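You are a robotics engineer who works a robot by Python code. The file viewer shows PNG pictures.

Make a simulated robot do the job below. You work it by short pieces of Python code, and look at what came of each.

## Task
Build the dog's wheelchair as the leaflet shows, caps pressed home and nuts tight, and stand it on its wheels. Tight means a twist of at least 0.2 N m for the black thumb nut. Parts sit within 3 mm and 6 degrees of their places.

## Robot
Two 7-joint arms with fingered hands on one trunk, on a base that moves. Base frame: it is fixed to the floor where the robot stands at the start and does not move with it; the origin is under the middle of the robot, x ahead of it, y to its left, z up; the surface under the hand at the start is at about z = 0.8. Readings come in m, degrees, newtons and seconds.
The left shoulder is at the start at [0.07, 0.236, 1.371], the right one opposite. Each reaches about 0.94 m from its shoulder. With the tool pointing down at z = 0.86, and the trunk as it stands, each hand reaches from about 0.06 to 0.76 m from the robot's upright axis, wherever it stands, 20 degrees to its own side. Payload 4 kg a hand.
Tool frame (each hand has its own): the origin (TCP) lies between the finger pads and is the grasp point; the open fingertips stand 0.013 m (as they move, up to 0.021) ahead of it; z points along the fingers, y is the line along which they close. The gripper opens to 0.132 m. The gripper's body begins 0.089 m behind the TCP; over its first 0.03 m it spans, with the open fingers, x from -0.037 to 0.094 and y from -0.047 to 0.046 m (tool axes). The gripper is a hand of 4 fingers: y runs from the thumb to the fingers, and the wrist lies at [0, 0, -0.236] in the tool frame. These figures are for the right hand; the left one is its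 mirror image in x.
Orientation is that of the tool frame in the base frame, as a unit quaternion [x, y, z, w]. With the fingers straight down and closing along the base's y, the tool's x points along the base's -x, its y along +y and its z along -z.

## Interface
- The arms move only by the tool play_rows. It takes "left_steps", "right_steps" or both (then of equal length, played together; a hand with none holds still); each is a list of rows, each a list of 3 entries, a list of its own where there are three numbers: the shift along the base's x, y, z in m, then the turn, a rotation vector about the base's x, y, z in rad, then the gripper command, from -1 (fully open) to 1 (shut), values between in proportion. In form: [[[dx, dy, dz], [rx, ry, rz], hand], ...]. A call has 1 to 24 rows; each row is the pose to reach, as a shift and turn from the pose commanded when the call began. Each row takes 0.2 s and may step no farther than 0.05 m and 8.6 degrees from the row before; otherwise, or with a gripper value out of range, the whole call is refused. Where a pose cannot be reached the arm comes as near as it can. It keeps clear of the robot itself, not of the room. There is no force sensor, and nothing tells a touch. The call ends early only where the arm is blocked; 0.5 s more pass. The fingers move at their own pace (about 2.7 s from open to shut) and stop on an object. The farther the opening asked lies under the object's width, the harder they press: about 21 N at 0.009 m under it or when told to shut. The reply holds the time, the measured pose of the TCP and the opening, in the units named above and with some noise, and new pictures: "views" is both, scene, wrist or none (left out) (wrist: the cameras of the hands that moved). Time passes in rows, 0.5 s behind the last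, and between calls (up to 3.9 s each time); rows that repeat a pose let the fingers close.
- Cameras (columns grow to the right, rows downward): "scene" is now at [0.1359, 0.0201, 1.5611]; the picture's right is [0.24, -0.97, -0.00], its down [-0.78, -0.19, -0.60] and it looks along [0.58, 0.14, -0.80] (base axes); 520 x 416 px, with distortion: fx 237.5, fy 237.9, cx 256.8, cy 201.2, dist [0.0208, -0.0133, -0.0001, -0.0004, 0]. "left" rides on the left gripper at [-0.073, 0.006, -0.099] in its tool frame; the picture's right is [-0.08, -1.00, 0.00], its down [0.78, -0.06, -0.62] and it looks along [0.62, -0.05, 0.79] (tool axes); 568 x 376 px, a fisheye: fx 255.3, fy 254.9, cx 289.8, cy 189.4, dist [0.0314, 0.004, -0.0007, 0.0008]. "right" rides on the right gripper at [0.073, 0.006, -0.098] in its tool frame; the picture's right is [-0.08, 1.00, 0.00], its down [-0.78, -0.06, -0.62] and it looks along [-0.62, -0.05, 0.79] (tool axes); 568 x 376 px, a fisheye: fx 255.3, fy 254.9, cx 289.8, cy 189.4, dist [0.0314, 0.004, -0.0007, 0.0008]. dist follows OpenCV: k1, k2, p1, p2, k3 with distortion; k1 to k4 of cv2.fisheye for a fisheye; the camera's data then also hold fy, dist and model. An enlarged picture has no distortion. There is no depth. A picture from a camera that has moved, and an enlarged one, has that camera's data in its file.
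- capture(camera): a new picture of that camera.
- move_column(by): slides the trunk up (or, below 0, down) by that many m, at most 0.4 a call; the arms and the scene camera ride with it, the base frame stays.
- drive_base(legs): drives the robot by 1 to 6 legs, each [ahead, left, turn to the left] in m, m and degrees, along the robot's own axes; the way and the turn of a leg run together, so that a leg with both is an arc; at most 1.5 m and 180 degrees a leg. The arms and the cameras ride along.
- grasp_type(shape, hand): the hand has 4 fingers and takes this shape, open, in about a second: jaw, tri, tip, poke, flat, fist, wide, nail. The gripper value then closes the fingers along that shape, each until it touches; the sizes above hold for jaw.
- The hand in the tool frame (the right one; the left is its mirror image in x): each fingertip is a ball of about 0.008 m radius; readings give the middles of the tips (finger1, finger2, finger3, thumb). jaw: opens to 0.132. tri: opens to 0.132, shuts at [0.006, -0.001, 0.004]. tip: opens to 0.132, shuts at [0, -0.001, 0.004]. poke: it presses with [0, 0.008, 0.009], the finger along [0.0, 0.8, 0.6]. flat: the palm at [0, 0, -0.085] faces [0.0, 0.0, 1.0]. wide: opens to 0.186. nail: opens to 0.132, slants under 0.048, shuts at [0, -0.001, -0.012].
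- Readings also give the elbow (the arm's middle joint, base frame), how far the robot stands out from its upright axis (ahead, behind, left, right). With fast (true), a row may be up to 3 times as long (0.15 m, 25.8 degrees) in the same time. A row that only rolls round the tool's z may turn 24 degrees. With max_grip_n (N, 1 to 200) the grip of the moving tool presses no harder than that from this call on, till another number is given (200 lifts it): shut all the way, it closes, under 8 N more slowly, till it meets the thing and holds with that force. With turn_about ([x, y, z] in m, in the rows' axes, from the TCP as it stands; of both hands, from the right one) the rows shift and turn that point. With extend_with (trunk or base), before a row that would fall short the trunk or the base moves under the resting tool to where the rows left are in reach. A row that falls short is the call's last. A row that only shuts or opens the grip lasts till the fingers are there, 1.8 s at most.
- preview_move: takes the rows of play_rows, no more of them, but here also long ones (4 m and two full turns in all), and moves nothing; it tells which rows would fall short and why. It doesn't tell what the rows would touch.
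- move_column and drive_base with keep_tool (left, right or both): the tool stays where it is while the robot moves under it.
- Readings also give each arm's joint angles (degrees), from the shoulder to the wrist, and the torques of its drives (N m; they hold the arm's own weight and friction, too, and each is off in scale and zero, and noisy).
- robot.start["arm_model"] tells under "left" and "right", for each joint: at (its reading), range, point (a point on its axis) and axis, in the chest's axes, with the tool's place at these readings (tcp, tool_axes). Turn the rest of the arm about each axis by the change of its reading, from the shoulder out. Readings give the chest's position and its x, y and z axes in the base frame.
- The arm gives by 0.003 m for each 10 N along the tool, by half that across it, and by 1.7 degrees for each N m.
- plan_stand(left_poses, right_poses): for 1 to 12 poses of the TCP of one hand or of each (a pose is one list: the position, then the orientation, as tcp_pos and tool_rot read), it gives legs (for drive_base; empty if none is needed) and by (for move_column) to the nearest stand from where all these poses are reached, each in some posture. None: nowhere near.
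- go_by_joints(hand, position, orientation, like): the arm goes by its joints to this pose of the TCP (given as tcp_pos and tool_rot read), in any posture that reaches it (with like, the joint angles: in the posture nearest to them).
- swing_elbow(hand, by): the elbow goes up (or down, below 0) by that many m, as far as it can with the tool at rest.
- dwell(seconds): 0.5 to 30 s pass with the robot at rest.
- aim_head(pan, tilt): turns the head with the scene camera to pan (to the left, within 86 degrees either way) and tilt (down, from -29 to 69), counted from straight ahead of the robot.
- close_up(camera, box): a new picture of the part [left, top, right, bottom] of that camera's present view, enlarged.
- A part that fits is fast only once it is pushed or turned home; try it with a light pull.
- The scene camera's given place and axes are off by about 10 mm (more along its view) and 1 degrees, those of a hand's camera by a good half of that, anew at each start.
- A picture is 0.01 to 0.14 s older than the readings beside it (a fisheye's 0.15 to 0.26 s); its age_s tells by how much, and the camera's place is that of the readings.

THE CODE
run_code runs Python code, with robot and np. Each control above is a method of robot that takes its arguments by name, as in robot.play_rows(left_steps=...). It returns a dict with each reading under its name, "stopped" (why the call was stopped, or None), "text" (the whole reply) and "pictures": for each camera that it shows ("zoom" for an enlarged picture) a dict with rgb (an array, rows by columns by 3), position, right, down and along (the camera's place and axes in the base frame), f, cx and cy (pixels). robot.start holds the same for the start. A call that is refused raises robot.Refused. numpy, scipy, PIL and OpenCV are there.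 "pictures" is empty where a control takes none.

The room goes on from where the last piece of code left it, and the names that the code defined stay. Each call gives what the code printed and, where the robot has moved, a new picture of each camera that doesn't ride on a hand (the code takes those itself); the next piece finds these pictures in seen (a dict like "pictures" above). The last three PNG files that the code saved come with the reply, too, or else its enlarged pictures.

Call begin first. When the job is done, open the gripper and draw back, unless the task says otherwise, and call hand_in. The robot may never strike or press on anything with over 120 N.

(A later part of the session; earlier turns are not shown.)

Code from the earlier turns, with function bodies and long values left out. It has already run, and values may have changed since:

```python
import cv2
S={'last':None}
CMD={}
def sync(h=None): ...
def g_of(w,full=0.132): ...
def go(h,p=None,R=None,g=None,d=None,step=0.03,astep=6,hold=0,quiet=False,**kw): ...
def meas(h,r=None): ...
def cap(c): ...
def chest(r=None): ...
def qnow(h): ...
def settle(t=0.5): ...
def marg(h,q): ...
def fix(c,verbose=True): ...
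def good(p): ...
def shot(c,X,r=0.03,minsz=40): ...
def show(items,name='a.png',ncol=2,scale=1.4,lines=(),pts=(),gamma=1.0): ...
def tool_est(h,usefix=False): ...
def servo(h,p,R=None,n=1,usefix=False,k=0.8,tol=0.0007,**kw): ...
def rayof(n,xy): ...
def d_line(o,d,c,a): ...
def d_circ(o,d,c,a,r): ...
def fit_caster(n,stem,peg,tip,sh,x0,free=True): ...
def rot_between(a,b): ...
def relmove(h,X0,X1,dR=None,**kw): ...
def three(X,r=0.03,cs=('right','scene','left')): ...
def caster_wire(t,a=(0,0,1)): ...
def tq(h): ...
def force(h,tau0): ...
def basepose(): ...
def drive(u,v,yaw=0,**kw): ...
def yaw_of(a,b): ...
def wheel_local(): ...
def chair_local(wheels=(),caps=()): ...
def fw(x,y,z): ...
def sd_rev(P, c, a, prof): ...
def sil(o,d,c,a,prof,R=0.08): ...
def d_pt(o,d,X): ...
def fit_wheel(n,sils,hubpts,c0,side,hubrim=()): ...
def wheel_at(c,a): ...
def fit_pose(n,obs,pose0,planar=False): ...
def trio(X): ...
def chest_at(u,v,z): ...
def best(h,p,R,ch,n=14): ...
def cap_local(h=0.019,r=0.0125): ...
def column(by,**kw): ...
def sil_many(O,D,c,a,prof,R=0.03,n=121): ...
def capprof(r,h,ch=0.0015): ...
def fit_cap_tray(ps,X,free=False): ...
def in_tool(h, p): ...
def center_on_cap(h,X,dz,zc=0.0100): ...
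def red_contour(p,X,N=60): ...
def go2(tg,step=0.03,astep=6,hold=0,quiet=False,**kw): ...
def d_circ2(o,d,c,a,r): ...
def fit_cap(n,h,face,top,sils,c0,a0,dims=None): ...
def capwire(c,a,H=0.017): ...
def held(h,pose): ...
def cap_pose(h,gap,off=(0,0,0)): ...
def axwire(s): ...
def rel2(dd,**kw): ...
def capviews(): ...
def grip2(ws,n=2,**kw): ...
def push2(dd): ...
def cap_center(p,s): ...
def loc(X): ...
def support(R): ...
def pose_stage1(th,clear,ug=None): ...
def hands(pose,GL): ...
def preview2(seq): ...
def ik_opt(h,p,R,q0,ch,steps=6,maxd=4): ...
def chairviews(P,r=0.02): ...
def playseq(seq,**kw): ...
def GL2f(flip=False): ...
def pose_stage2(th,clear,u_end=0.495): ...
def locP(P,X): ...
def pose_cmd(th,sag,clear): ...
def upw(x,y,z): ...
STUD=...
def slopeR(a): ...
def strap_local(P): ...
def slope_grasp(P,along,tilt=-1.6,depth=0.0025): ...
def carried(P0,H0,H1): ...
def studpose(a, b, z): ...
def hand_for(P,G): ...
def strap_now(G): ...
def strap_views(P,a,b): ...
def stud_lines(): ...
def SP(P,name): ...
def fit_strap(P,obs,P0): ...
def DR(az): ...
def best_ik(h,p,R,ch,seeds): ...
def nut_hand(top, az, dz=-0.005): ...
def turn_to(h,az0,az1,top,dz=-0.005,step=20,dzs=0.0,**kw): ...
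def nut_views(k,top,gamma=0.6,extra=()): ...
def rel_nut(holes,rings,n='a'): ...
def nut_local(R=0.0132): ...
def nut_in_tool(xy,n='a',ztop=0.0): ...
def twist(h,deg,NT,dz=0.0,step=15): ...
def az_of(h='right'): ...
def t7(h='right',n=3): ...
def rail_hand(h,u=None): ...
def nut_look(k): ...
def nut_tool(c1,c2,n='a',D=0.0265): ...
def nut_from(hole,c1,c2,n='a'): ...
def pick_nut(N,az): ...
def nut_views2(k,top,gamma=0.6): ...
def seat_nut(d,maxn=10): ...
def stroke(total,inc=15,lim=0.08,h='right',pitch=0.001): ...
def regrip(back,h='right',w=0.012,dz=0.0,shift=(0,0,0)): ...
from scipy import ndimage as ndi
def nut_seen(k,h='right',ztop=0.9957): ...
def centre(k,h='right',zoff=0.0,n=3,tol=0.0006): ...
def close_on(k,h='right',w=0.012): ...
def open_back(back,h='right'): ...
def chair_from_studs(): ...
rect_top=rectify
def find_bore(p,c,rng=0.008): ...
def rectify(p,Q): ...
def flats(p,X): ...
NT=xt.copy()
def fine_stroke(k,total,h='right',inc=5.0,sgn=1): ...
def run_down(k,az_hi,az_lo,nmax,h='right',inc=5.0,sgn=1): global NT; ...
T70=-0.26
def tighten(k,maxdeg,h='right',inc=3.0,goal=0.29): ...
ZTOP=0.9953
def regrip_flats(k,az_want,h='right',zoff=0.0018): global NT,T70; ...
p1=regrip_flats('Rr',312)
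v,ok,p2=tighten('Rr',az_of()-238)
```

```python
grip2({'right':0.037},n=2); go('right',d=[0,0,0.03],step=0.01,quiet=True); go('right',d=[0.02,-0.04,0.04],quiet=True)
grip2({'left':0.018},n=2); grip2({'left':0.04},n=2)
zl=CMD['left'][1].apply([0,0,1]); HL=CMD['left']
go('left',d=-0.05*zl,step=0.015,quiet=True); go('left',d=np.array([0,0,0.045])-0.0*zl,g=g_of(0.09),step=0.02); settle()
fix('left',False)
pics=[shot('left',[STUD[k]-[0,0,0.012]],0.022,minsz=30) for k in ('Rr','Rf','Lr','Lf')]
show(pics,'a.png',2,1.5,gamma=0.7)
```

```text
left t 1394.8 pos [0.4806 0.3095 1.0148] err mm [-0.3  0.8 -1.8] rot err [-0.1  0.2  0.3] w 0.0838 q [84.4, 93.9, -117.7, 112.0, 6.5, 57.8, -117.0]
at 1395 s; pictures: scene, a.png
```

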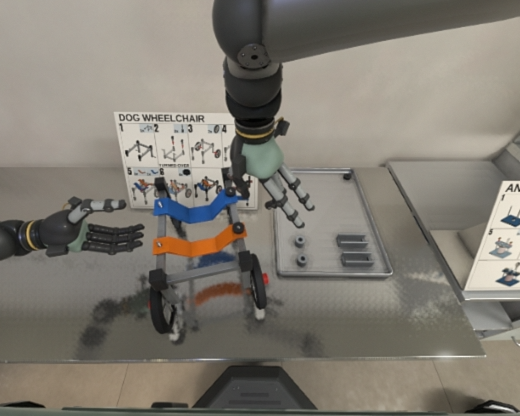

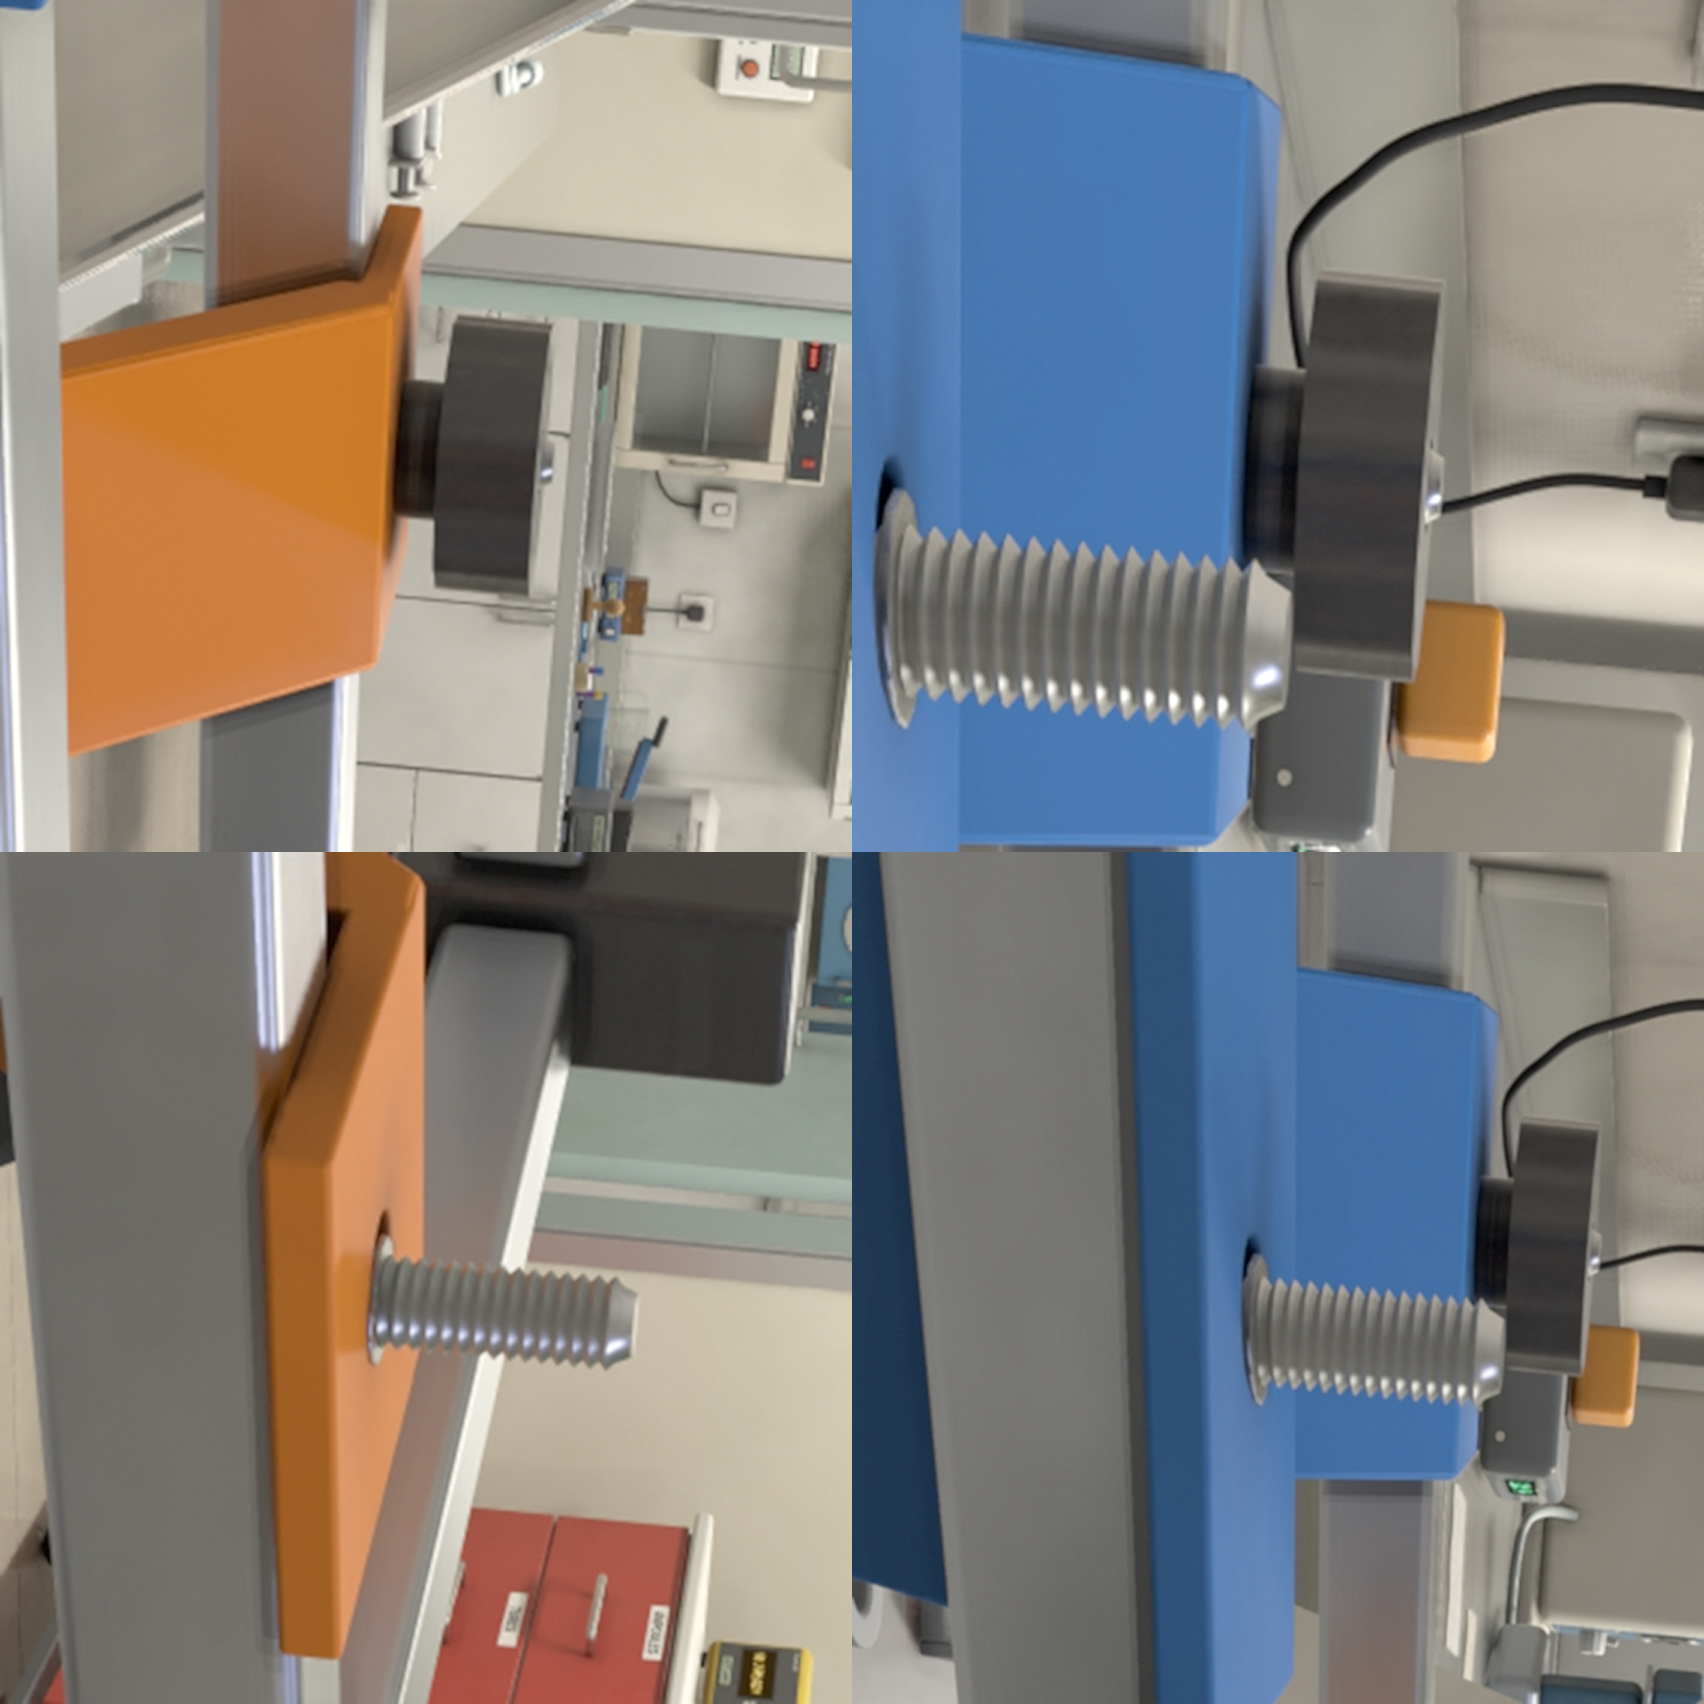

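```python
def hold_rail(h):
    p,R=rail_hand(h); z=R.apply([0,0,1])
    go(h,p-0.045*z,R,g=g_of(0.04),step=0.015,quiet=True); grip2({h:0.04},n=1)
    servo(h,p,R,n=1,step=0.01)
    tl=tq(h); grip2({h:0.019},n=2); grip2({h:0.0},n=3); settle(); print(h,'holds',S['last'][h+'_gripper_width'],force(h,tl).round(1))
def free_rail(h,back=0.05):
    grip2({h:0.018},n=2); grip2({h:0.04},n=2); go(h,d=-back*CMD[h][1].apply([0,0,1]),step=0.015,quiet=True)
def over_nut(k,az,h='right'):
    top=np.array([*STUD[k][:2],ZTOP]); p,R=nut_hand(top+[0,0,0.05],az_of(h),dz=-0.004); go(h,p,R,quiet=True)
    twist(h,az_of(h)-az,np.zeros(3),step=20)
    p,R=nut_hand(top+[0,0,0.02],az,dz=-0.004); go(h,p,R,step=0.01,quiet=True); centre(k,h,zoff=0.006,n=1)
hold_rail('left')
over_nut('Rr',290)
p1=regrip_flats('Rr',312)
v,ok,p2=tighten('Rr',az_of()-236,goal=0.33)
show([p1,p2],'a.png',2,0.9,gamma=0.6)
```

```text
left servo [0.4927 0.2602 0.9689] err [ 0.2 -0.8 -1.2] [ 0.25 -0.22 -0.34] q [  78.1   84.  -120.5  110.4   15.5   50.9 -118.7]
left holds 0.0131 [-1.6  0.4  1. ]
 closed: nut in tool mm [ 0.8 -0.1  0.9] sc 0.52 w 0.0211
az 304.0 flats 4.0 Rc 0.0139 T70 -0.256 closed [-0.06 -0.06]
az 236 turned 67.5 [0.02, 0.12, 0.09, 0.18, 0.18, 0.18, 0.2, 0.23, 0.18, 0.22, 0.2, 0.21, 0.21, 0.23, 0.23, 0.22, 0.2, 0.23, 0.25, 0.2, 0.25, 0.26, 0.24, 0.25, 0.22, 0.24, 0.25, 0.24, 0.22, 0.23, 0.27, 0.26, 0.23, 0.26, 0.27, 0.29, 0.28, 0.26, 0.27, 0.28, 0.25] nut mm [-1.1 -0.1  2.6] sc 0.51 w 0.0204
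at 1481 s; pictures: scene, a.png
```

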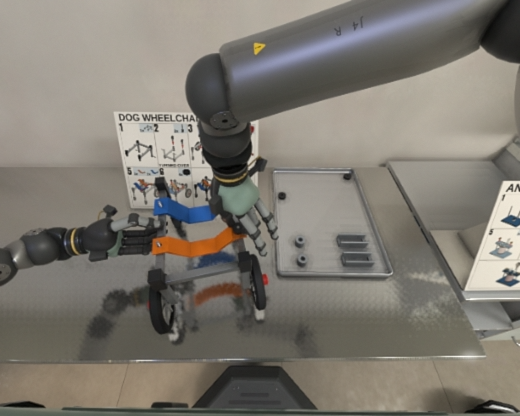

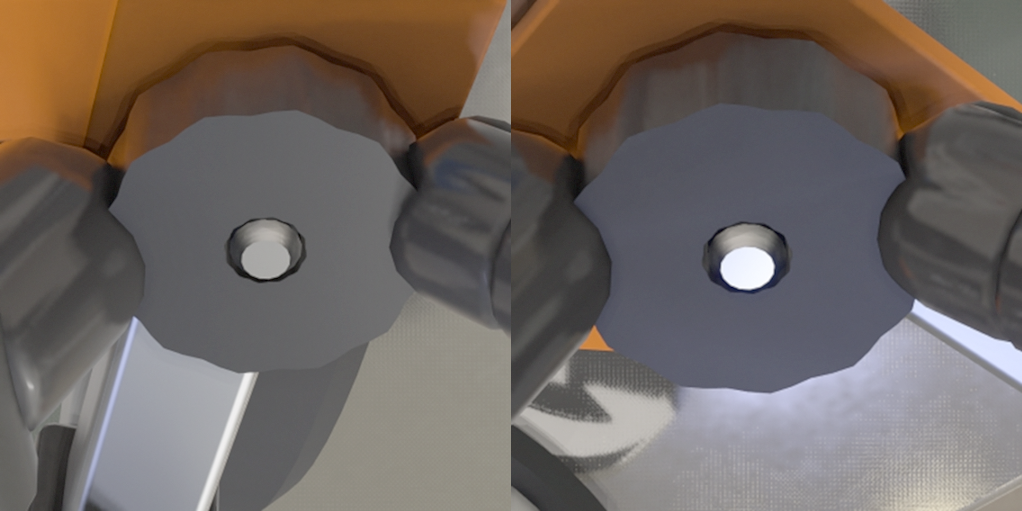

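```python
p1=regrip_flats('Rr',312)
def track_twist(k,n,inc,goal,h='right'):
    a0=az_of(h)
    for i in range(n):
        twist(h,inc,NT,dz=-0.001*inc/360); v=t7(h,n=3).mean()-T70; X,xt,sc,p=nut_seen(k,h,ZTOP); s,fl,Rc=flats(p,X); w=S['last'][h+'_gripper_width']
        print('az',round(az_of(h),1),'T',round(v,2),'nut flats',fl,'lag',round((fl-az_of(h)+15)%30-15,1),'xy',(xt[:2]*1000).round(1),'w',w)
        if v>goal or sc<0.12 or np.hypot(*xt[:2])>0.003: break
    return v,p
v,p2=track_twist('Rr',int((az_of()-236)//5),5,0.335)
show([p1,p2],'a.png',2,0.9,gamma=0.6)
```

```text
closed: nut in tool mm [ 0.1 -0.2  2.2] sc 0.53 w 0.0227
az 316.0 flats 16.0 Rc 0.0138 T70 -0.278 closed [0.02 0.02]
az 311.0 T 0.04 nut flats 17.0 lag 6.0 xy [ 0.8 -0. ] w 0.0228
az 306.0 T 0.04 nut flats 17.0 lag 11.0 xy [0.3 0.3] w 0.0218
az 301.0 T 0.08 nut flats 16.0 lag -15.0 xy [0.2 0.3] w 0.0217
az 296.0 T 0.17 nut flats 16.0 lag -10.0 xy [-0.4  0.2] w 0.0219
az 291.0 T 0.21 nut flats 16.0 lag -5.0 xy [-0.3  0.2] w 0.0219
az 286.0 T 0.24 nut flats 15.0 lag -1.0 xy [-0.9  0.2] w 0.0219
az 281.0 T 0.31 nut flats 13.0 lag 2.0 xy [-0.3  0. ] w 0.022
az 276.0 T 0.33 nut flats 9.0 lag 3.0 xy [-1.2  0.2] w 0.022
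az 271.0 T 0.44 nut flats 10.0 lag 9.0 xy [-0.8  0.3] w 0.022
at 1514 s; pictures: scene, a.png
```

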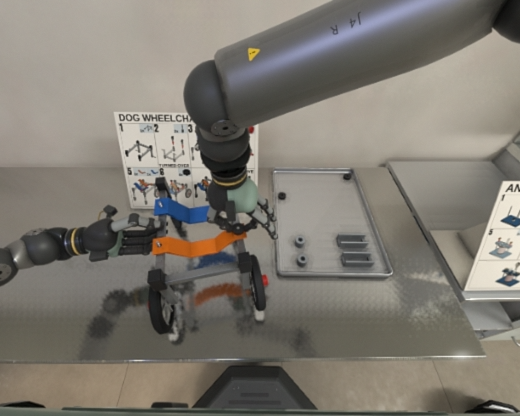

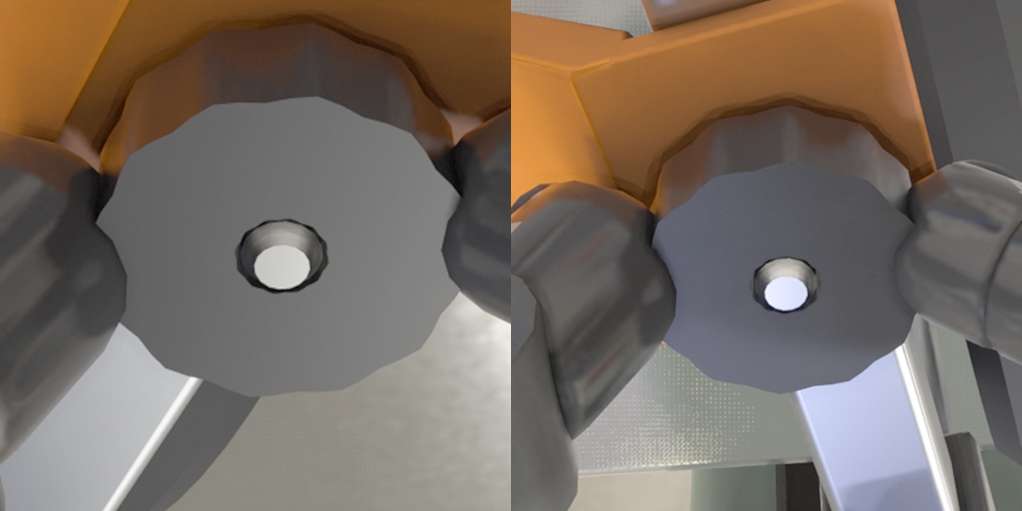

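```python
print(t7(n=3)-T70)
grip2({'right':0.037},n=2); print(t7(n=3)-T70); go('right',d=[0,0,0.03],step=0.01,quiet=True); go('right',d=[0,0,0.02],quiet=True)
over_nut('Rf',290)
p1=regrip_flats('Rf',295,zoff=0.0008)
v,p2=track_twist('Rf',14,2.0,0.30)
show([p1,p2],'a.png',2,0.9,gamma=0.6)
```

```text
[0.458 0.458 0.408]
[0.008 0.028 0.048]
 closed: nut in tool mm [ 0.6  0.3 -0.7] sc 0.52 w 0.0227
az 291.0 flats 21.0 Rc 0.0139 T70 -0.256 closed [-0.07 -0.04]
az 289.0 T 0.0 nut flats 22.0 lag 3.0 xy [0.3 0.3] w 0.0225
az 287.0 T 0.05 nut flats 20.0 lag 3.0 xy [0.8 0.3] w 0.0225
az 285.0 T 0.06 nut flats 19.0 lag 4.0 xy [0.8 0.3] w 0.0225
az 283.0 T 0.05 nut flats 16.0 lag 3.0 xy [-0.2  0.2] w 0.0223
az 281.0 T 0.04 nut flats 14.0 lag 3.0 xy [0.4 0.2] w 0.0223
az 279.0 T 0.05 nut flats 12.0 lag 3.0 xy [0.6 0.3] w 0.0223
az 277.0 T 0.06 nut flats 11.0 lag 4.0 xy [0.4 0.2] w 0.0223
az 275.0 T 0.03 nut flats 9.0 lag 4.0 xy [0.  0.2] w 0.0223
az 273.0 T 0.05 nut flats 7.0 lag 4.0 xy [0.4 0.2] w 0.0223
az 271.0 T 0.06 nut flats 5.0 lag 4.0 xy [0.5 0.2] w 0.0223
az 269.0 T 0.06 nut flats 3.0 lag 4.0 xy [0.9 0.3] w 0.0223
az 267.0 T 0.08 nut flats 1.0 lag 4.0 xy [0.6 0.3] w 0.0223
az 265.0 T 0.09 nut flats 29.0 lag 4.0 xy [0.4 0.4] w 0.0223
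az 263.0 T 0.16 nut flats 27.0 lag 4.0 xy [-0.   0.4] w 0.0223
at 1563 s; pictures: scene, a.png
```

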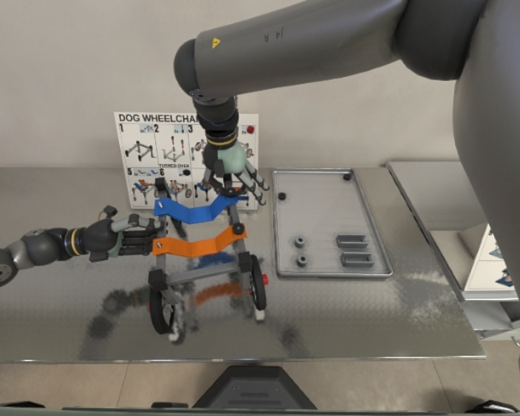

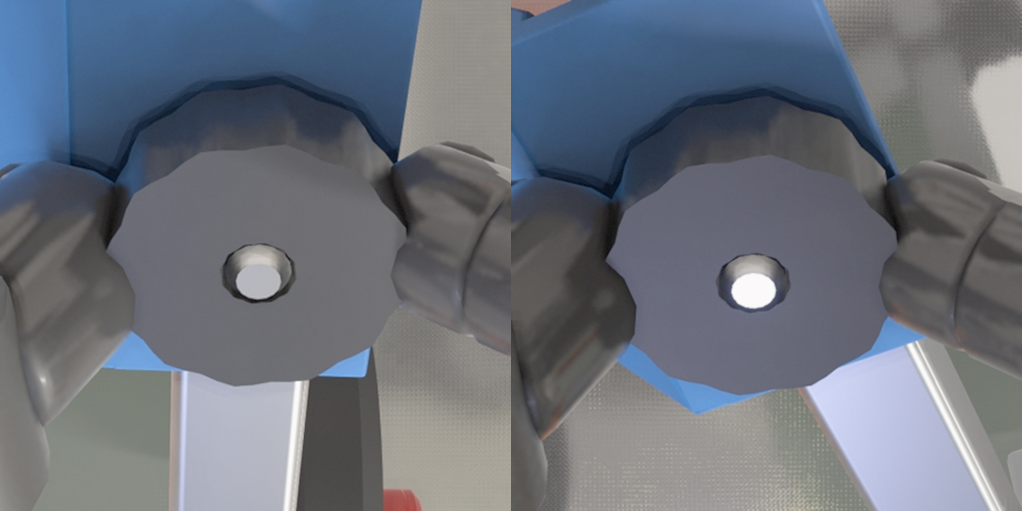

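```python
v,p2=track_twist('Rf',12,1.5,0.34)
grip2({'right':0.037},n=2); settle(1.0); print('open',(t7(n=3)-T70).round(2))
X,xt,sc,p3=nut_seen('Rf','right',ZTOP); print(flats(p3,X))
settle(3); X,xt,sc,p3=nut_seen('Rf','right',ZTOP); print(flats(p3,X))
show([p2,p3],'a.png',2,0.9,gamma=0.6)
```

```text
az 261.5 T 0.15 nut flats 24.0 lag 2.5 xy [1.  0.4] w 0.0223
az 260.0 T 0.21 nut flats 23.0 lag 3.0 xy [0.8 0.4] w 0.0222
az 258.5 T 0.22 nut flats 24.0 lag 5.5 xy [0.5 0.4] w 0.0222
az 257.0 T 0.23 nut flats 22.0 lag 5.0 xy [1.  0.4] w 0.0222
az 255.5 T 0.19 nut flats 20.0 lag 4.5 xy [1.6 0.5] w 0.0222
az 254.0 T 0.23 nut flats 19.0 lag 5.0 xy [1.6 0.5] w 0.0222
az 252.5 T 0.3 nut flats 19.0 lag 6.5 xy [1.9 0.6] w 0.0222
az 251.0 T 0.09 nut flats 17.0 lag 6.0 xy [1.5 0.4] w 0.0223
az 249.5 T 0.09 nut flats 17.0 lag 7.5 xy [1.8 0.4] w 0.0223
az 248.0 T 0.1 nut flats 15.0 lag 7.0 xy [1.3 0.3] w 0.0223
az 246.5 T 0.08 nut flats 14.0 lag 7.5 xy [1.1 0.3] w 0.0223
az 245.0 T 0.13 nut flats 13.0 lag 8.0 xy [1.3 0.5] w 0.0223
open [-0.01 -0.   -0.03]
(np.float32(0.7969813), np.float64(12.0), np.float64(0.013999999999999995))
(np.float32(0.79903054), np.float64(12.0), np.float64(0.013899999999999996))
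at 1595 s; pictures: scene, a.png
```

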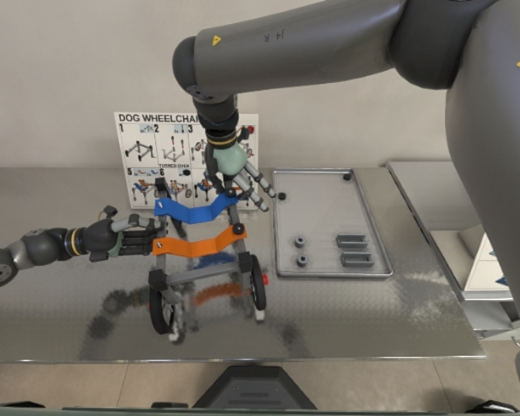

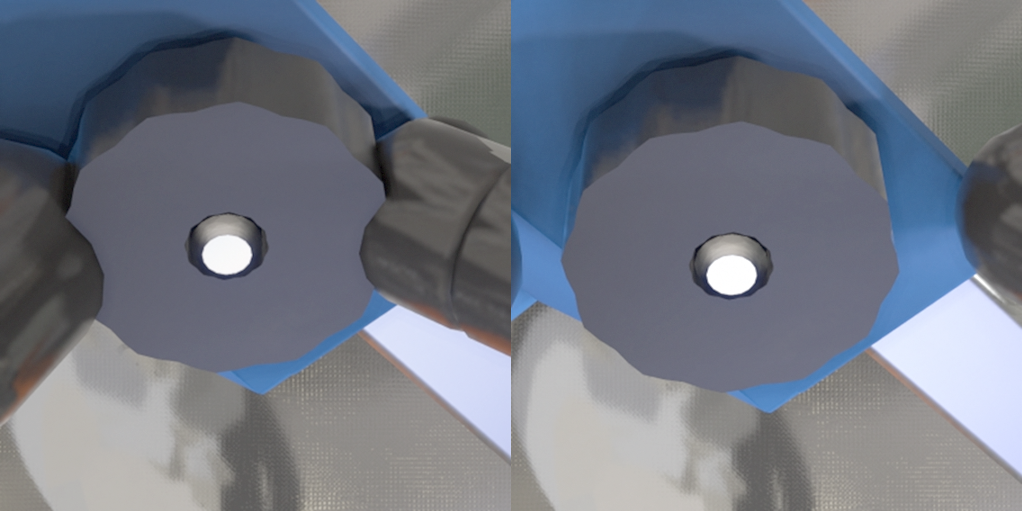

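```python
RNUT=0.0137
def flats(p,X):
    im,g=rect_top(p,X); I=cv2.GaussianBlur(np.log(im.astype(np.float32).max(2)+8),(0,0),1); im=cv2.GaussianBlur(im.astype(np.float32)/60,(0,0),1)
    G=np.sqrt((cv2.Sobel(im,cv2.CV_32F,1,0)**2+cv2.Sobel(im,cv2.CV_32F,0,1)**2).sum(2))+np.hypot(cv2.Sobel(I,cv2.CV_32F,1,0),cv2.Sobel(I,cv2.CV_32F,0,1)); G=np.tanh(G/0.8)
    t=np.radians(np.arange(0,360,1.0)); Rs=np.arange(0.0130,0.0145,0.00003); phs=np.arange(0,30,0.5)
    dl=np.abs((np.degrees(t)[None]-phs[:,None]+15)%30-15)/15; r=Rs[:,None,None]*(0.955+0.045*dl)[None]
    s=ndi.map_coordinates(G,[(r*np.cos(t)+0.02)/0.0001,(r*np.sin(t)+0.02)/0.0001],order=1).mean(2); i,j=np.unravel_index(np.argmax(s),s.shape)
    return float(s[i,j]),float(phs[j]),float(Rs[i])
def nut_pose(k,h='right'):
    X,xt,sc,p=nut_seen(k,h,ZTOP); s,fl,Rc=flats(p,X); o=p['position']; Xs=o+(X-o)*RNUT/Rc; tp,tR=p['tool']
    return dict(X=Xs,xt=tR.inv().apply(Xs-tp),sc=sc,fl=fl,Rc=Rc,p=p,xt0=xt)
def centre2(k,h='right',z=0.0008,n=4):
    for i in range(n):
        settle(); m=nut_pose(k,h)
        if m['sc']<0.12: print('bore not found'); return None
        tp,tR=m['p']['tool']; d=m['X']-(tp+tR.apply([0,0.0002,z]))
        if np.linalg.norm(d[:2])<0.0006 and abs(d[2])<0.0006: break
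        go(h,d=d*(1 if i==0 else 0.7),step=0.005,quiet=True)
    STUD[k][:2]=m['X'][:2]; return m
def regrip2(k,az_want,h='right',z=0.0008):
    global NT,T70
    grip2({h:0.037},n=2); go(h,d=[0,0,0.003],quiet=True); settle()
    m=nut_pose(k,h); az=m['fl']+30*round((az_want-m['fl'])/30)
    dl=az-az_of(h); dl=dl%360 if dl%360<330 else dl%360-360
    twist(h,-dl,np.zeros(3),step=20); m=centre2(k,h,z)
    T70=t7(h,n=5).mean(); grip2({h:0.029},n=1); grip2({h:0.008},n=3); settle(); m=nut_pose(k,h); NT=m['xt'].copy()
    print('az',az,'nut mm',(m['xt']*1000).round(1),'raw',(m['xt0']*1000).round(1),'Rc',round(m['Rc'],5),'T70',round(T70,3),'w',S['last'][h+'_gripper_width']); return m
def track2(k,az_end,inc,goal,h='right'):
    log=[]; m=nut_pose(k,h); fl0=m['fl']; rot=0; v=0; ok=True
    while (az_of(h)-az_end)%360<180 and (az_of(h)-az_end)%360>1:
        d=inc if v<0.28 else 2.0
        twist(h,d,NT,dz=-0.0005*d/360); v=np.r_[tq(h)[6],t7(h,n=1 if v<0.2 else 2)].mean()-T70; m=nut_pose(k,h)
        rot+=(fl0-m['fl']+10)%30-10; fl0=m['fl']; log.append((round(az_of(h)),round(float(v),2),round(rot)))
        ok=m['sc']>0.12 and np.hypot(*m['xt'][:2])<0.0035
        if v>goal or not ok: break
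    print(' (az,T,nut turn)',log,'nut mm',(m['xt']*1000).round(1),ok); return v,ok,m
for i in range(2):
    m1=regrip2('Rf',310)
    v,ok,m2=track2('Rf',262,5,0.42)
    if v>0.42 or not ok: break
show([m1['p'],m2['p']],'a.png',2,0.8,gamma=0.6)
```

```text
az 312.0 nut mm [-1.   0.2  0.6] raw [-1.6  0.1  1.4] Rc 0.01381 T70 -0.268 w 0.0226
 (az,T,nut turn) [(307, 0.01, 0), (302, 0.04, 1), (297, 0.04, 2), (292, 0.1, 5), (287, 0.1, 10), (282, 0.07, 14), (277, 0.1, 19), (272, 0.07, 24), (267, 0.09, 28), (262, 0.1, 33)] nut mm [-0.9  0.3  0. ] True
az 309.5 nut mm [-0.2  1.1  0.6] raw [-1.   1.   1.6] Rc 0.01384 T70 -0.254 w 0.0208
 (az,T,nut turn) [(304, 0.06, 2), (300, 0.13, 5), (294, 0.06, 10), (290, 0.09, 16), (284, 0.07, 20), (280, 0.06, 25), (274, 0.13, 30), (270, 0.14, 35), (264, 0.08, 39), (260, 0.11, 44)] nut mm [-0.5  1.2  1.1] True
at 1639 s; pictures: scene, a.png
```

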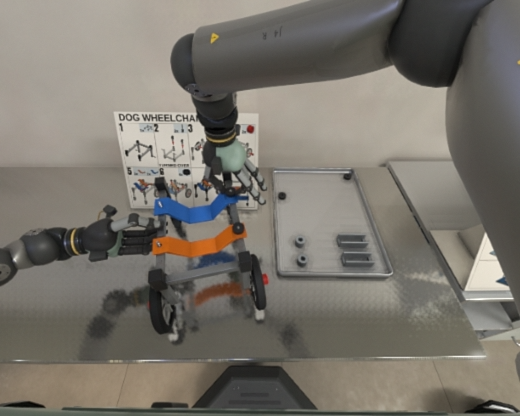

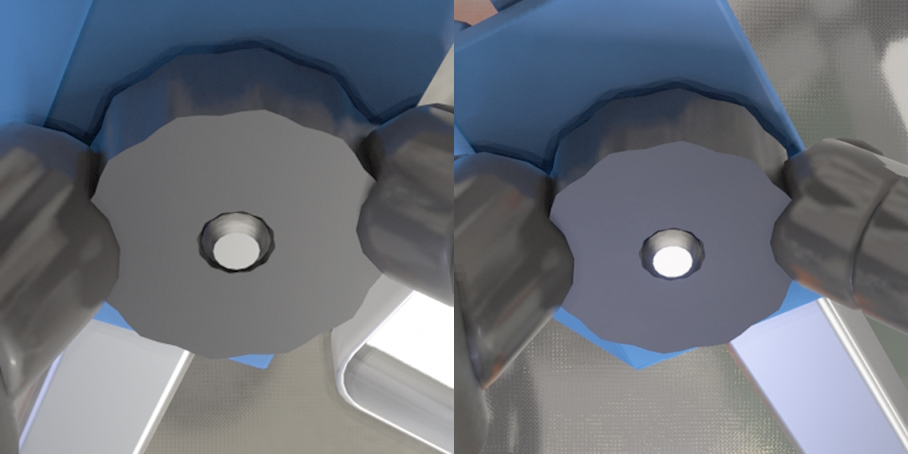

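```python
def track2(k,az_end,inc,goal,h='right'):
    log=[]; m=nut_pose(k,h); fl0=m['fl']; rot=0; v=0; ok=True
    while 1<(az_of(h)-az_end)%360<180:
        d=min(inc if v<0.2 else (4.0 if v<0.3 else 2.0),(az_of(h)-az_end)%360)
        twist(h,d,NT,dz=-0.0005*d/360); v=np.r_[tq(h)[6],t7(h,n=1 if v<0.2 else 2)].mean()-T70; m=nut_pose(k,h)
        rot+=(fl0-m['fl']+10)%30-10; fl0=m['fl']; log.append((round(az_of(h)),round(float(v),2),round(rot)))
        ok=m['sc']>0.12 and np.hypot(*m['xt'][:2])<0.0035
        if v>goal or not ok: break
    print(' (az,T,nut turn)',log,'nut mm',(m['xt']*1000).round(1),ok); return v,ok,m
for i in range(5):
    m1=regrip2('Rf',310)
    v,ok,m2=track2('Rf',250,7,0.42)
    if v>0.42 or not ok: break
show([m1['p'],m2['p']],'a.png',2,0.8,gamma=0.6)
```

```text
az 297.0 nut mm [ 0.3  0.2 -0.4] raw [-1.5 -0.   1.9] Rc 0.01402 T70 -0.264 w 0.0196
 (az,T,nut turn) [(290, 0.09, 5), (283, 0.15, 12), (276, 0.15, 18), (269, 0.17, 26), (262, 0.15, 33), (255, 0.14, 40), (250, 0.14, 44)] nut mm [0.1 0.4 0.2] True
az 313.5 nut mm [0.5 0.3 0.8] raw [-0.4  0.2  2.1] Rc 0.01387 T70 -0.258 w 0.0206
 (az,T,nut turn) [(306, 0.1, 1), (300, 0.18, 4), (292, 0.16, 10), (286, 0.18, 18), (278, 0.21, 24), (274, 0.2, 26), (270, 0.25, 30), (266, 0.22, 33), (262, 0.23, 36), (258, 0.25, 40), (254, 0.25, 44), (250, 0.27, 48)] nut mm [-0.4  0.6  0.4] True
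az 296.5 nut mm [-0.3  0.6  0.4] raw [-1.7  0.5  2.3] Rc 0.01396 T70 -0.262 w 0.018
 (az,T,nut turn) [(290, 0.26, 2), (286, 0.25, 6), (282, 0.26, 10), (278, 0.29, 12), (274, 0.03, 12)] nut mm [-3.9  1.2  0.7] False
at 1706 s; pictures: scene, a.png
```

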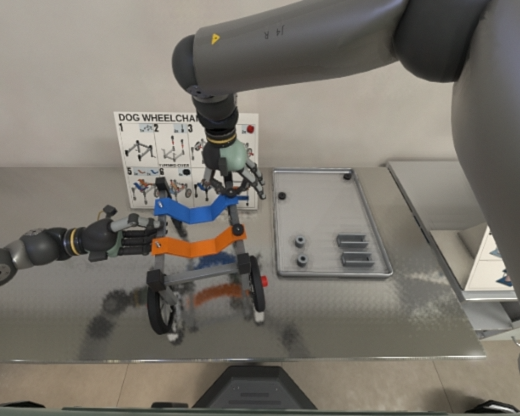

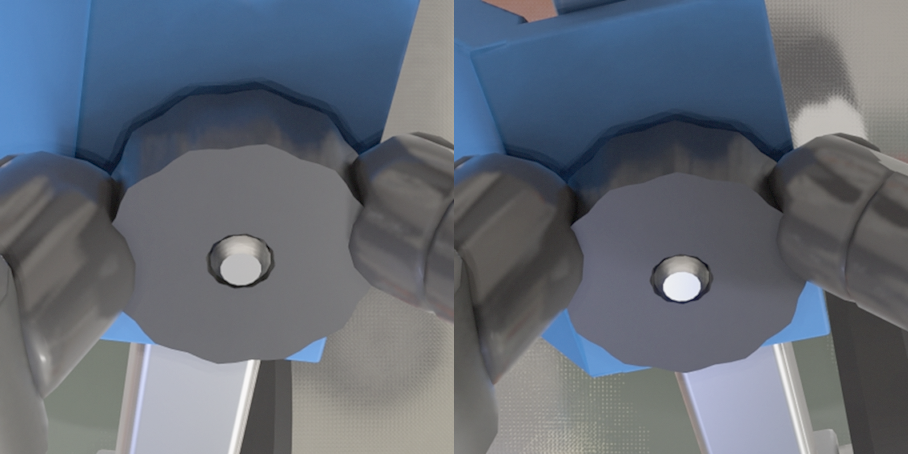

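```python
import inspect
print(az_of('right'), S['last']['right_gripper_width'])
grip2({'right':0.037},n=2); go('right',d=[0,0,0.003],quiet=True); settle()
m=nut_pose('Rf'); print(m['X'],m['xt'],m['sc'],m['fl'],m['Rc'], 'T',t7())
sc=good(cap('scene'))
show([m['p'],shot('scene',[STUD['Rf'],STUD['Lr']],0.08)],'a.png',2,1.3,gamma=0.7)
```

```text
273.5 0.0177
[0.5877 0.1028 0.9964] [-0.002   0.0024  0.0043] 0.49991360306739807 16.0 0.013840000000000014 T [-0.28 -0.26 -0.3 ]
at 1710 s; pictures: scene, a.png
```

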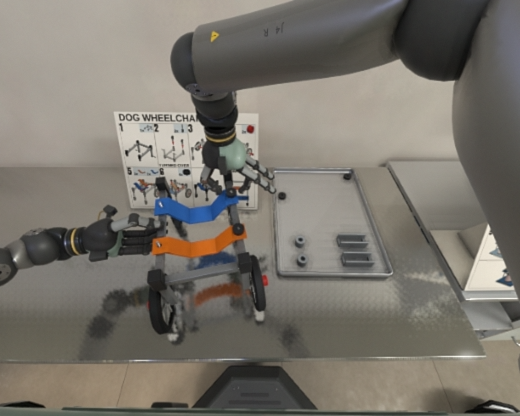

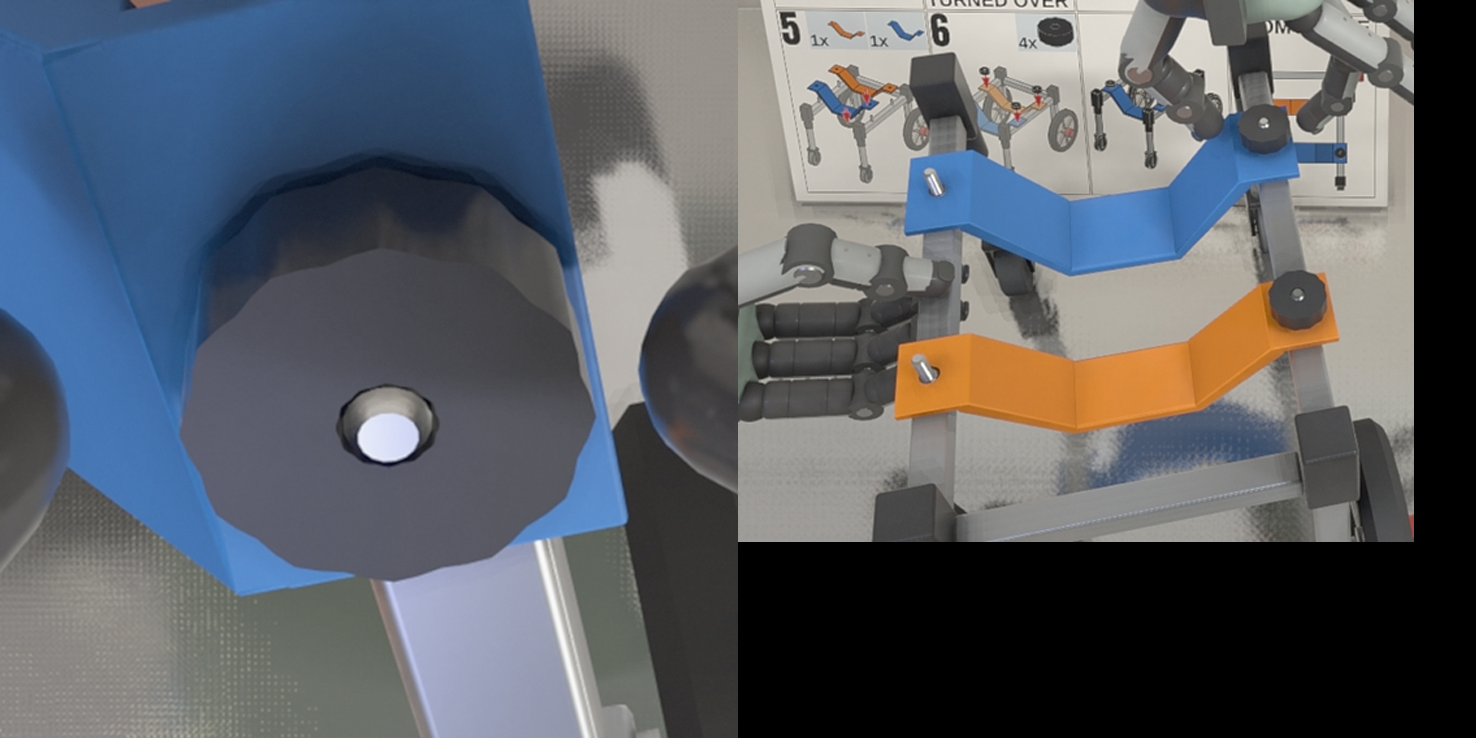

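```python
m=regrip2('Rf',312)
v,ok,m=track2('Rf',az_of('right')-36,4.0,0.36)
show([m['p']],'a.png',1,1.0,gamma=0.7)
```

```text
az 316.0 nut mm [-0.2  0.1  0.4] raw [-1.8 -0.1  2.5] Rc 0.01399 T70 -0.272 w 0.0226
 (az,T,nut turn) [(312, 0.04, 0), (308, -0.0, 1), (304, 0.04, 1), (300, 0.12, 1), (296, 0.11, 1), (292, 0.18, 2), (288, 0.19, 2), (284, 0.25, 2), (280, 0.35, 2)] nut mm [-0.9  0.6  0.7] True
at 1731 s; pictures: scene, a.png
```

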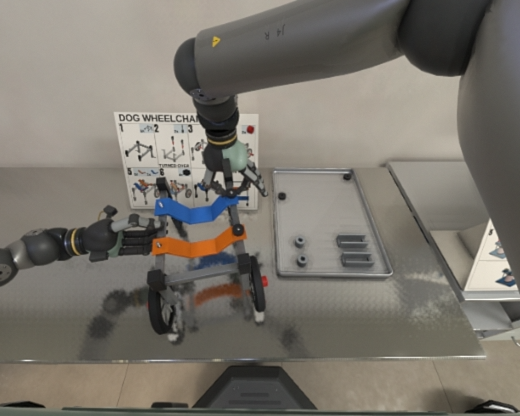

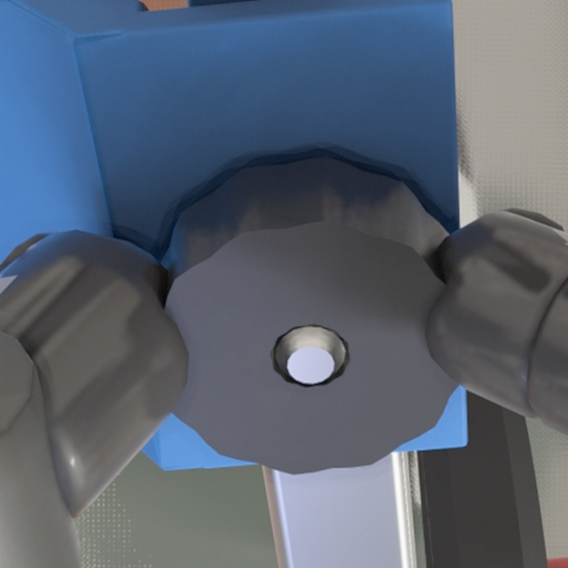

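```python
grip2({'right':0.037},n=2); go('right',d=[0,0,0.004],quiet=True); settle()
m=nut_pose('Rf'); print(m['X'],m['fl'])
go('right',d=[0,0,0.06],step=0.015)
print(qnow('right'), qnow('left'))
print([j['range'] for j in robot.start['arm_model']['right']['joints']] if 'joints' in robot.start['arm_model']['right'] else robot.start['arm_model']['right'])
```

```text
[0.5881 0.1024 0.9968] 15.5
right t 1736.0 pos [0.5879 0.1022 1.0626] err mm [-1.5 -4.1  5.2] rot err [0.1 0.2 0.1] w 0.0362 q [128.5, -8.6, -121.5, 76.7, -64.5, 44.8, -106.3]
[ 128.5   -8.6 -121.5   76.7  -64.5   44.8 -106.3] [  78.1   83.9 -120.6  110.3   15.6   50.9 -118.9]
{'at': [111.35, 41.42, -102.1, 120.93, -83.7, 14.64, 78.66], 'range': [[-66.0, 170.0], [-23.0, 147.0], [-147.0, 147.0], [2.0, 144.0], [-84.0, 84.0], [-115.0, 115.0], [-172.0, 172.0]], 'point': [[0.0656, -0.1625, 0.0005], [0.0656, -0.2357, 0.0005], [0.1382, -0.3047, 0.0291], [0.3291, -0.4425, 0.0974], [0.4216, -0.177, 0.0761], [0.4414, -0.1809, 0.0002], [0.4417, -0.1809, -0.0548]], 'axis': [[0.0, -1.0, -0.0001], [0.367, 0.0001, -0.9302], [0.6975, -0.6616, 0.2751], [-0.2299, 0.157, 0.9605], [0.9472, -0.1907, 0.2579], [0.1971, 0.9804, 0.0012], [0.0055, 0.0001, -1.0]], 'slides': [False, False, False, False, False, False, False], 'tcp': [0.4427, -0.1809, -0.2361], 'tool_axes': [[-1.0, 0.0004, -0.0055], [0.0004, 1.0, 0.0001], [0.0055, 0.0001, -1.0]]}
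at 1736 s; pictures: scene, 3462_zoom.png
```

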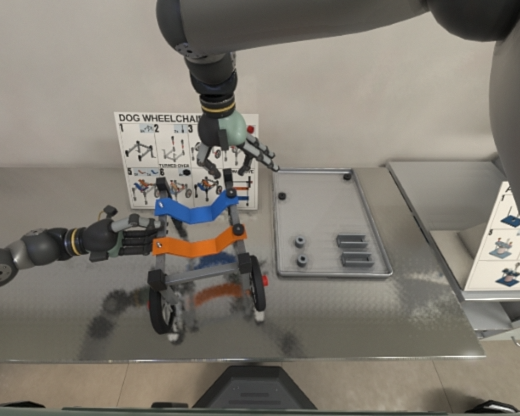

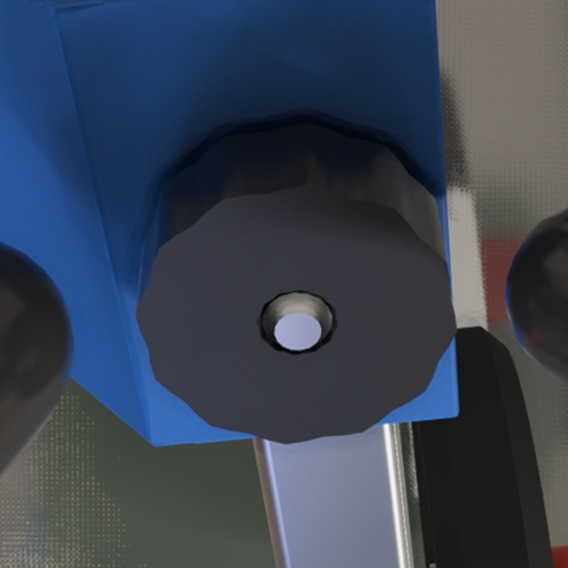

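```python
sync('right')
q0=qnow('right'); print(basepose(),chest()[0],S['last']['trunk travel left (down, up)'])
N0=np.array([0.7335,-0.050,0.821]); N3=np.array([0.832,-0.2986,0.821])
def seeds(q0):
    out=[]
    for a in (-100,0,100):
        q=q0.copy(); q[6]=a; out.append(q)
    return out
for name,N,azs,bases in (('N0',N0,(348,192),[(0.049,0.037,1.225),(0.049,0.037,1.18),(0.049,0.1,1.2),(0.049,0.15,1.2)]),('N3',N3,(135,180,90,110,160),[(0.055,0.037,1.1),(0.055,-0.06,1.12),(0.055,-0.06,1.05),(0.055,-0.12,1.1)])):
    for b in bases:
        for az in azs:
            p,R=nut_hand(N,az,-0.0045); q,e=best_ik('right',p,R,chest_at(*b),seeds(q0))
            print(name,b,az,'e',round(e,4),'m',round(marg('right',q)),q.round(0))
for k in ('Lf','Lr'):
    for b in [(0.049,0.15,1.225),(0.049,0.2,1.225),(0.049,0.26,1.225),(0.049,0.26,1.28),(0.0,0.26,1.28)]:
        p,R=nut_hand(STUD[k],285,0); q,e=best_ik('right',p,R,chest_at(*b),[q0])
        pl,Rl=meas('left'); ql,el=best_ik('left',pl,Rl,chest_at(*b),[qnow('left')])
        print(k,b,'e',round(e,4),'m',round(marg('right',q)),q.round(0),'left',round(el,4),round(marg('left',ql)),ql.round(0))
```

```text
(array([0.0493, 0.0367]), -0.40000000000000036) [0.0514 0.0421 1.2277] [-0.706, 0.234]
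N0 (0.049, 0.037, 1.225) 348 e 0.0 m 17 [  90.   -2. -122.   38.  -67.   22.  147.]
N0 (0.049, 0.037, 1.225) 192 e 0.0 m 7 [  88.  -10. -140.   25.  -64.   44.  -56.]
N0 (0.049, 0.037, 1.18) 348 e 0.0 m 15 [  95.   -0. -122.   44.  -69.   25.  150.]
N0 (0.049, 0.037, 1.18) 192 e 0.0 m 11 [  94.   -8. -136.   31.  -68.   42.  -57.]
N0 (0.049, 0.1, 1.2) 348 e 0.0 m 16 [  94.    9. -120.   49.  -68.   20.  146.]
N0 (0.049, 0.1, 1.2) 192 e 0.0 m 16 [  94.    1. -131.   38.  -68.   35.  -60.]
N0 (0.049, 0.15, 1.2) 348 e 0.0 m 17 [  95.   14. -121.   52.  -67.   20.  143.]
N0 (0.049, 0.15, 1.2) 192 e 0.0 m 17 [  94.    8. -130.   42.  -67.   33.  -64.]
N3 (0.055, 0.037, 1.1) 135 e 0.0907 m 1 [ 104.   13. -146.   37.  -51.   57.   -5.]
N3 (0.055, 0.037, 1.1) 180 e 0.0965 m 1 [ 105.   13. -146.   37.  -52.   56.  -50.]
N3 (0.055, 0.037, 1.1) 90 e 0.4627 m 1 [ 120.   -9. -146.  143.  -83.  -46. -171.]
N3 (0.055, 0.037, 1.1) 110 e 0.0837 m 1 [ 104.   13. -146.   36.  -51.   57.   19.]
N3 (0.055, 0.037, 1.1) 160 e 0.0952 m 1 [ 105.   13. -146.   37.  -51.   57.  -30.]
N3 (0.055, -0.06, 1.12) 135 e 0.0723 m 1 [ 103.    6. -146.   37.  -49.   56.    4.]
N3 (0.055, -0.06, 1.12) 180 e 0.0794 m 1 [ 103.    5. -146.   38.  -50.   55.  -41.]
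N3 (0.055, -0.06, 1.12) 90 e 0.4428 m 1 [ 118.   -6. -146.  143.  -83.  -58. -171.]
N3 (0.055, -0.06, 1.12) 110 e 0.0651 m 1 [ 102.    6. -146.   36.  -49.   55.   28.]
N3 (0.055, -0.06, 1.12) 160 e 0.0772 m 1 [ 103.    6. -146.   38.  -49.   56.  -21.]
N3 (0.055, -0.06, 1.05) 135 e 0.0527 m 1 [  99.   -1. -146.   13.  -76.   60.  -24.]
N3 (0.055, -0.06, 1.05) 180 e 0.0585 m 1 [  99.   -2. -146.   14.  -77.   59.  -69.]
N3 (0.055, -0.06, 1.05) 90 e 0.4404 m 1 [ 122.  -13. -146.  143.  -83.  -50. -171.]
N3 (0.055, -0.06, 1.05) 110 e 0.0618 m 1 [ 110.    8. -146.   42.  -52.   55.   27.]
N3 (0.055, -0.06, 1.05) 160 e 0.0518 m 1 [ 104.    3. -146.   28.  -67.   57.  -38.]
N3 (0.055, -0.12, 1.1) 135 e 0.0642 m 1 [ 105.    2. -146.   40.  -48.   55.   10.]
N3 (0.055, -0.12, 1.1) 180 e 0.0711 m 1 [ 105.    1. -146.   40.  -49.   55.  -35.]
N3 (0.055, -0.12, 1.1) 90 e 0.4344 m 1 [ 113.  -22. -146.  134.  -83.  -47. -171.]
N3 (0.055, -0.12, 1.1) 110 e 0.0588 m 1 [ 105.    2. -146.   39.  -48.   55.   35.]
N3 (0.055, -0.12, 1.1) 160 e 0.0678 m 1 [ 105.    2. -146.   40.  -48.   55.  -15.]
Lf (0.049, 0.15, 1.225) e 0.0 m 9 [ 120.  -14. -116.   76.  -67.   36. -105.] left 0.0 26 [  35.   74.  -70.  118.    0.   34. -126.]
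Lf (0.049, 0.2, 1.225) e 0.0 m 16 [ 123.   -7. -119.   87.  -61.   35. -102.] left 0.0 24 [  38.   68.  -73.  120.   -1.   26. -127.]
Lf (0.049, 0.26, 1.225) e 0.0 m 23 [ 125.    2. -120.   96.  -61.   31. -103.] left 0.0 23 [  42.   61.  -78.  121.   -0.   18. -128.]
Lf (0.049, 0.26, 1.28) e 0.0 m 23 [ 118.    2. -121.   95.  -61.   24. -103.] left 0.0 30 [  37.   57.  -78.  114.    0.   22. -134.]
Lf (0.0, 0.26, 1.28) e 0.0 m 22 [ 115.   -1. -123.   83.  -62.   28. -112.] left 0.0 38 [  42.   53.  -79.  106.   -0.   25. -130.]
Lr (0.049, 0.15, 1.225) e 0.0 m 16 [ 128.   -7. -111.  104.  -58.   31.  -83.] left 0.0 26 [  35.   74.  -70.  118.    0.   34. -126.]
Lr (0.049, 0.2, 1.225) e 0.0 m 23 [ 129.    0. -113.  112.  -57.   28.  -83.] left 0.0 24 [  38.   68.  -73.  120.   -1.   26. -127.]
Lr (0.049, 0.26, 1.225) e 0.0 m 24 [ 129.   10. -114.  120.  -59.   25.  -87.] left 0.0 23 [  42.   61.  -78.  121.   -0.   18. -128.]
Lr (0.049, 0.26, 1.28) e 0.0 m 24 [ 121.    8. -116.  120.  -60.   17.  -87.] left 0.0 30 [  37.   57.  -78.  114.    0.   22. -134.]
Lr (0.0, 0.26, 1.28) e 0.0 m 25 [ 121.    8. -119.  111.  -59.   20.  -95.] left 0.0 38 [  42.   53.  -79.  106.   -0.   25. -130.]
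at 1736 s; pictures: none, as the robot has not moved
```

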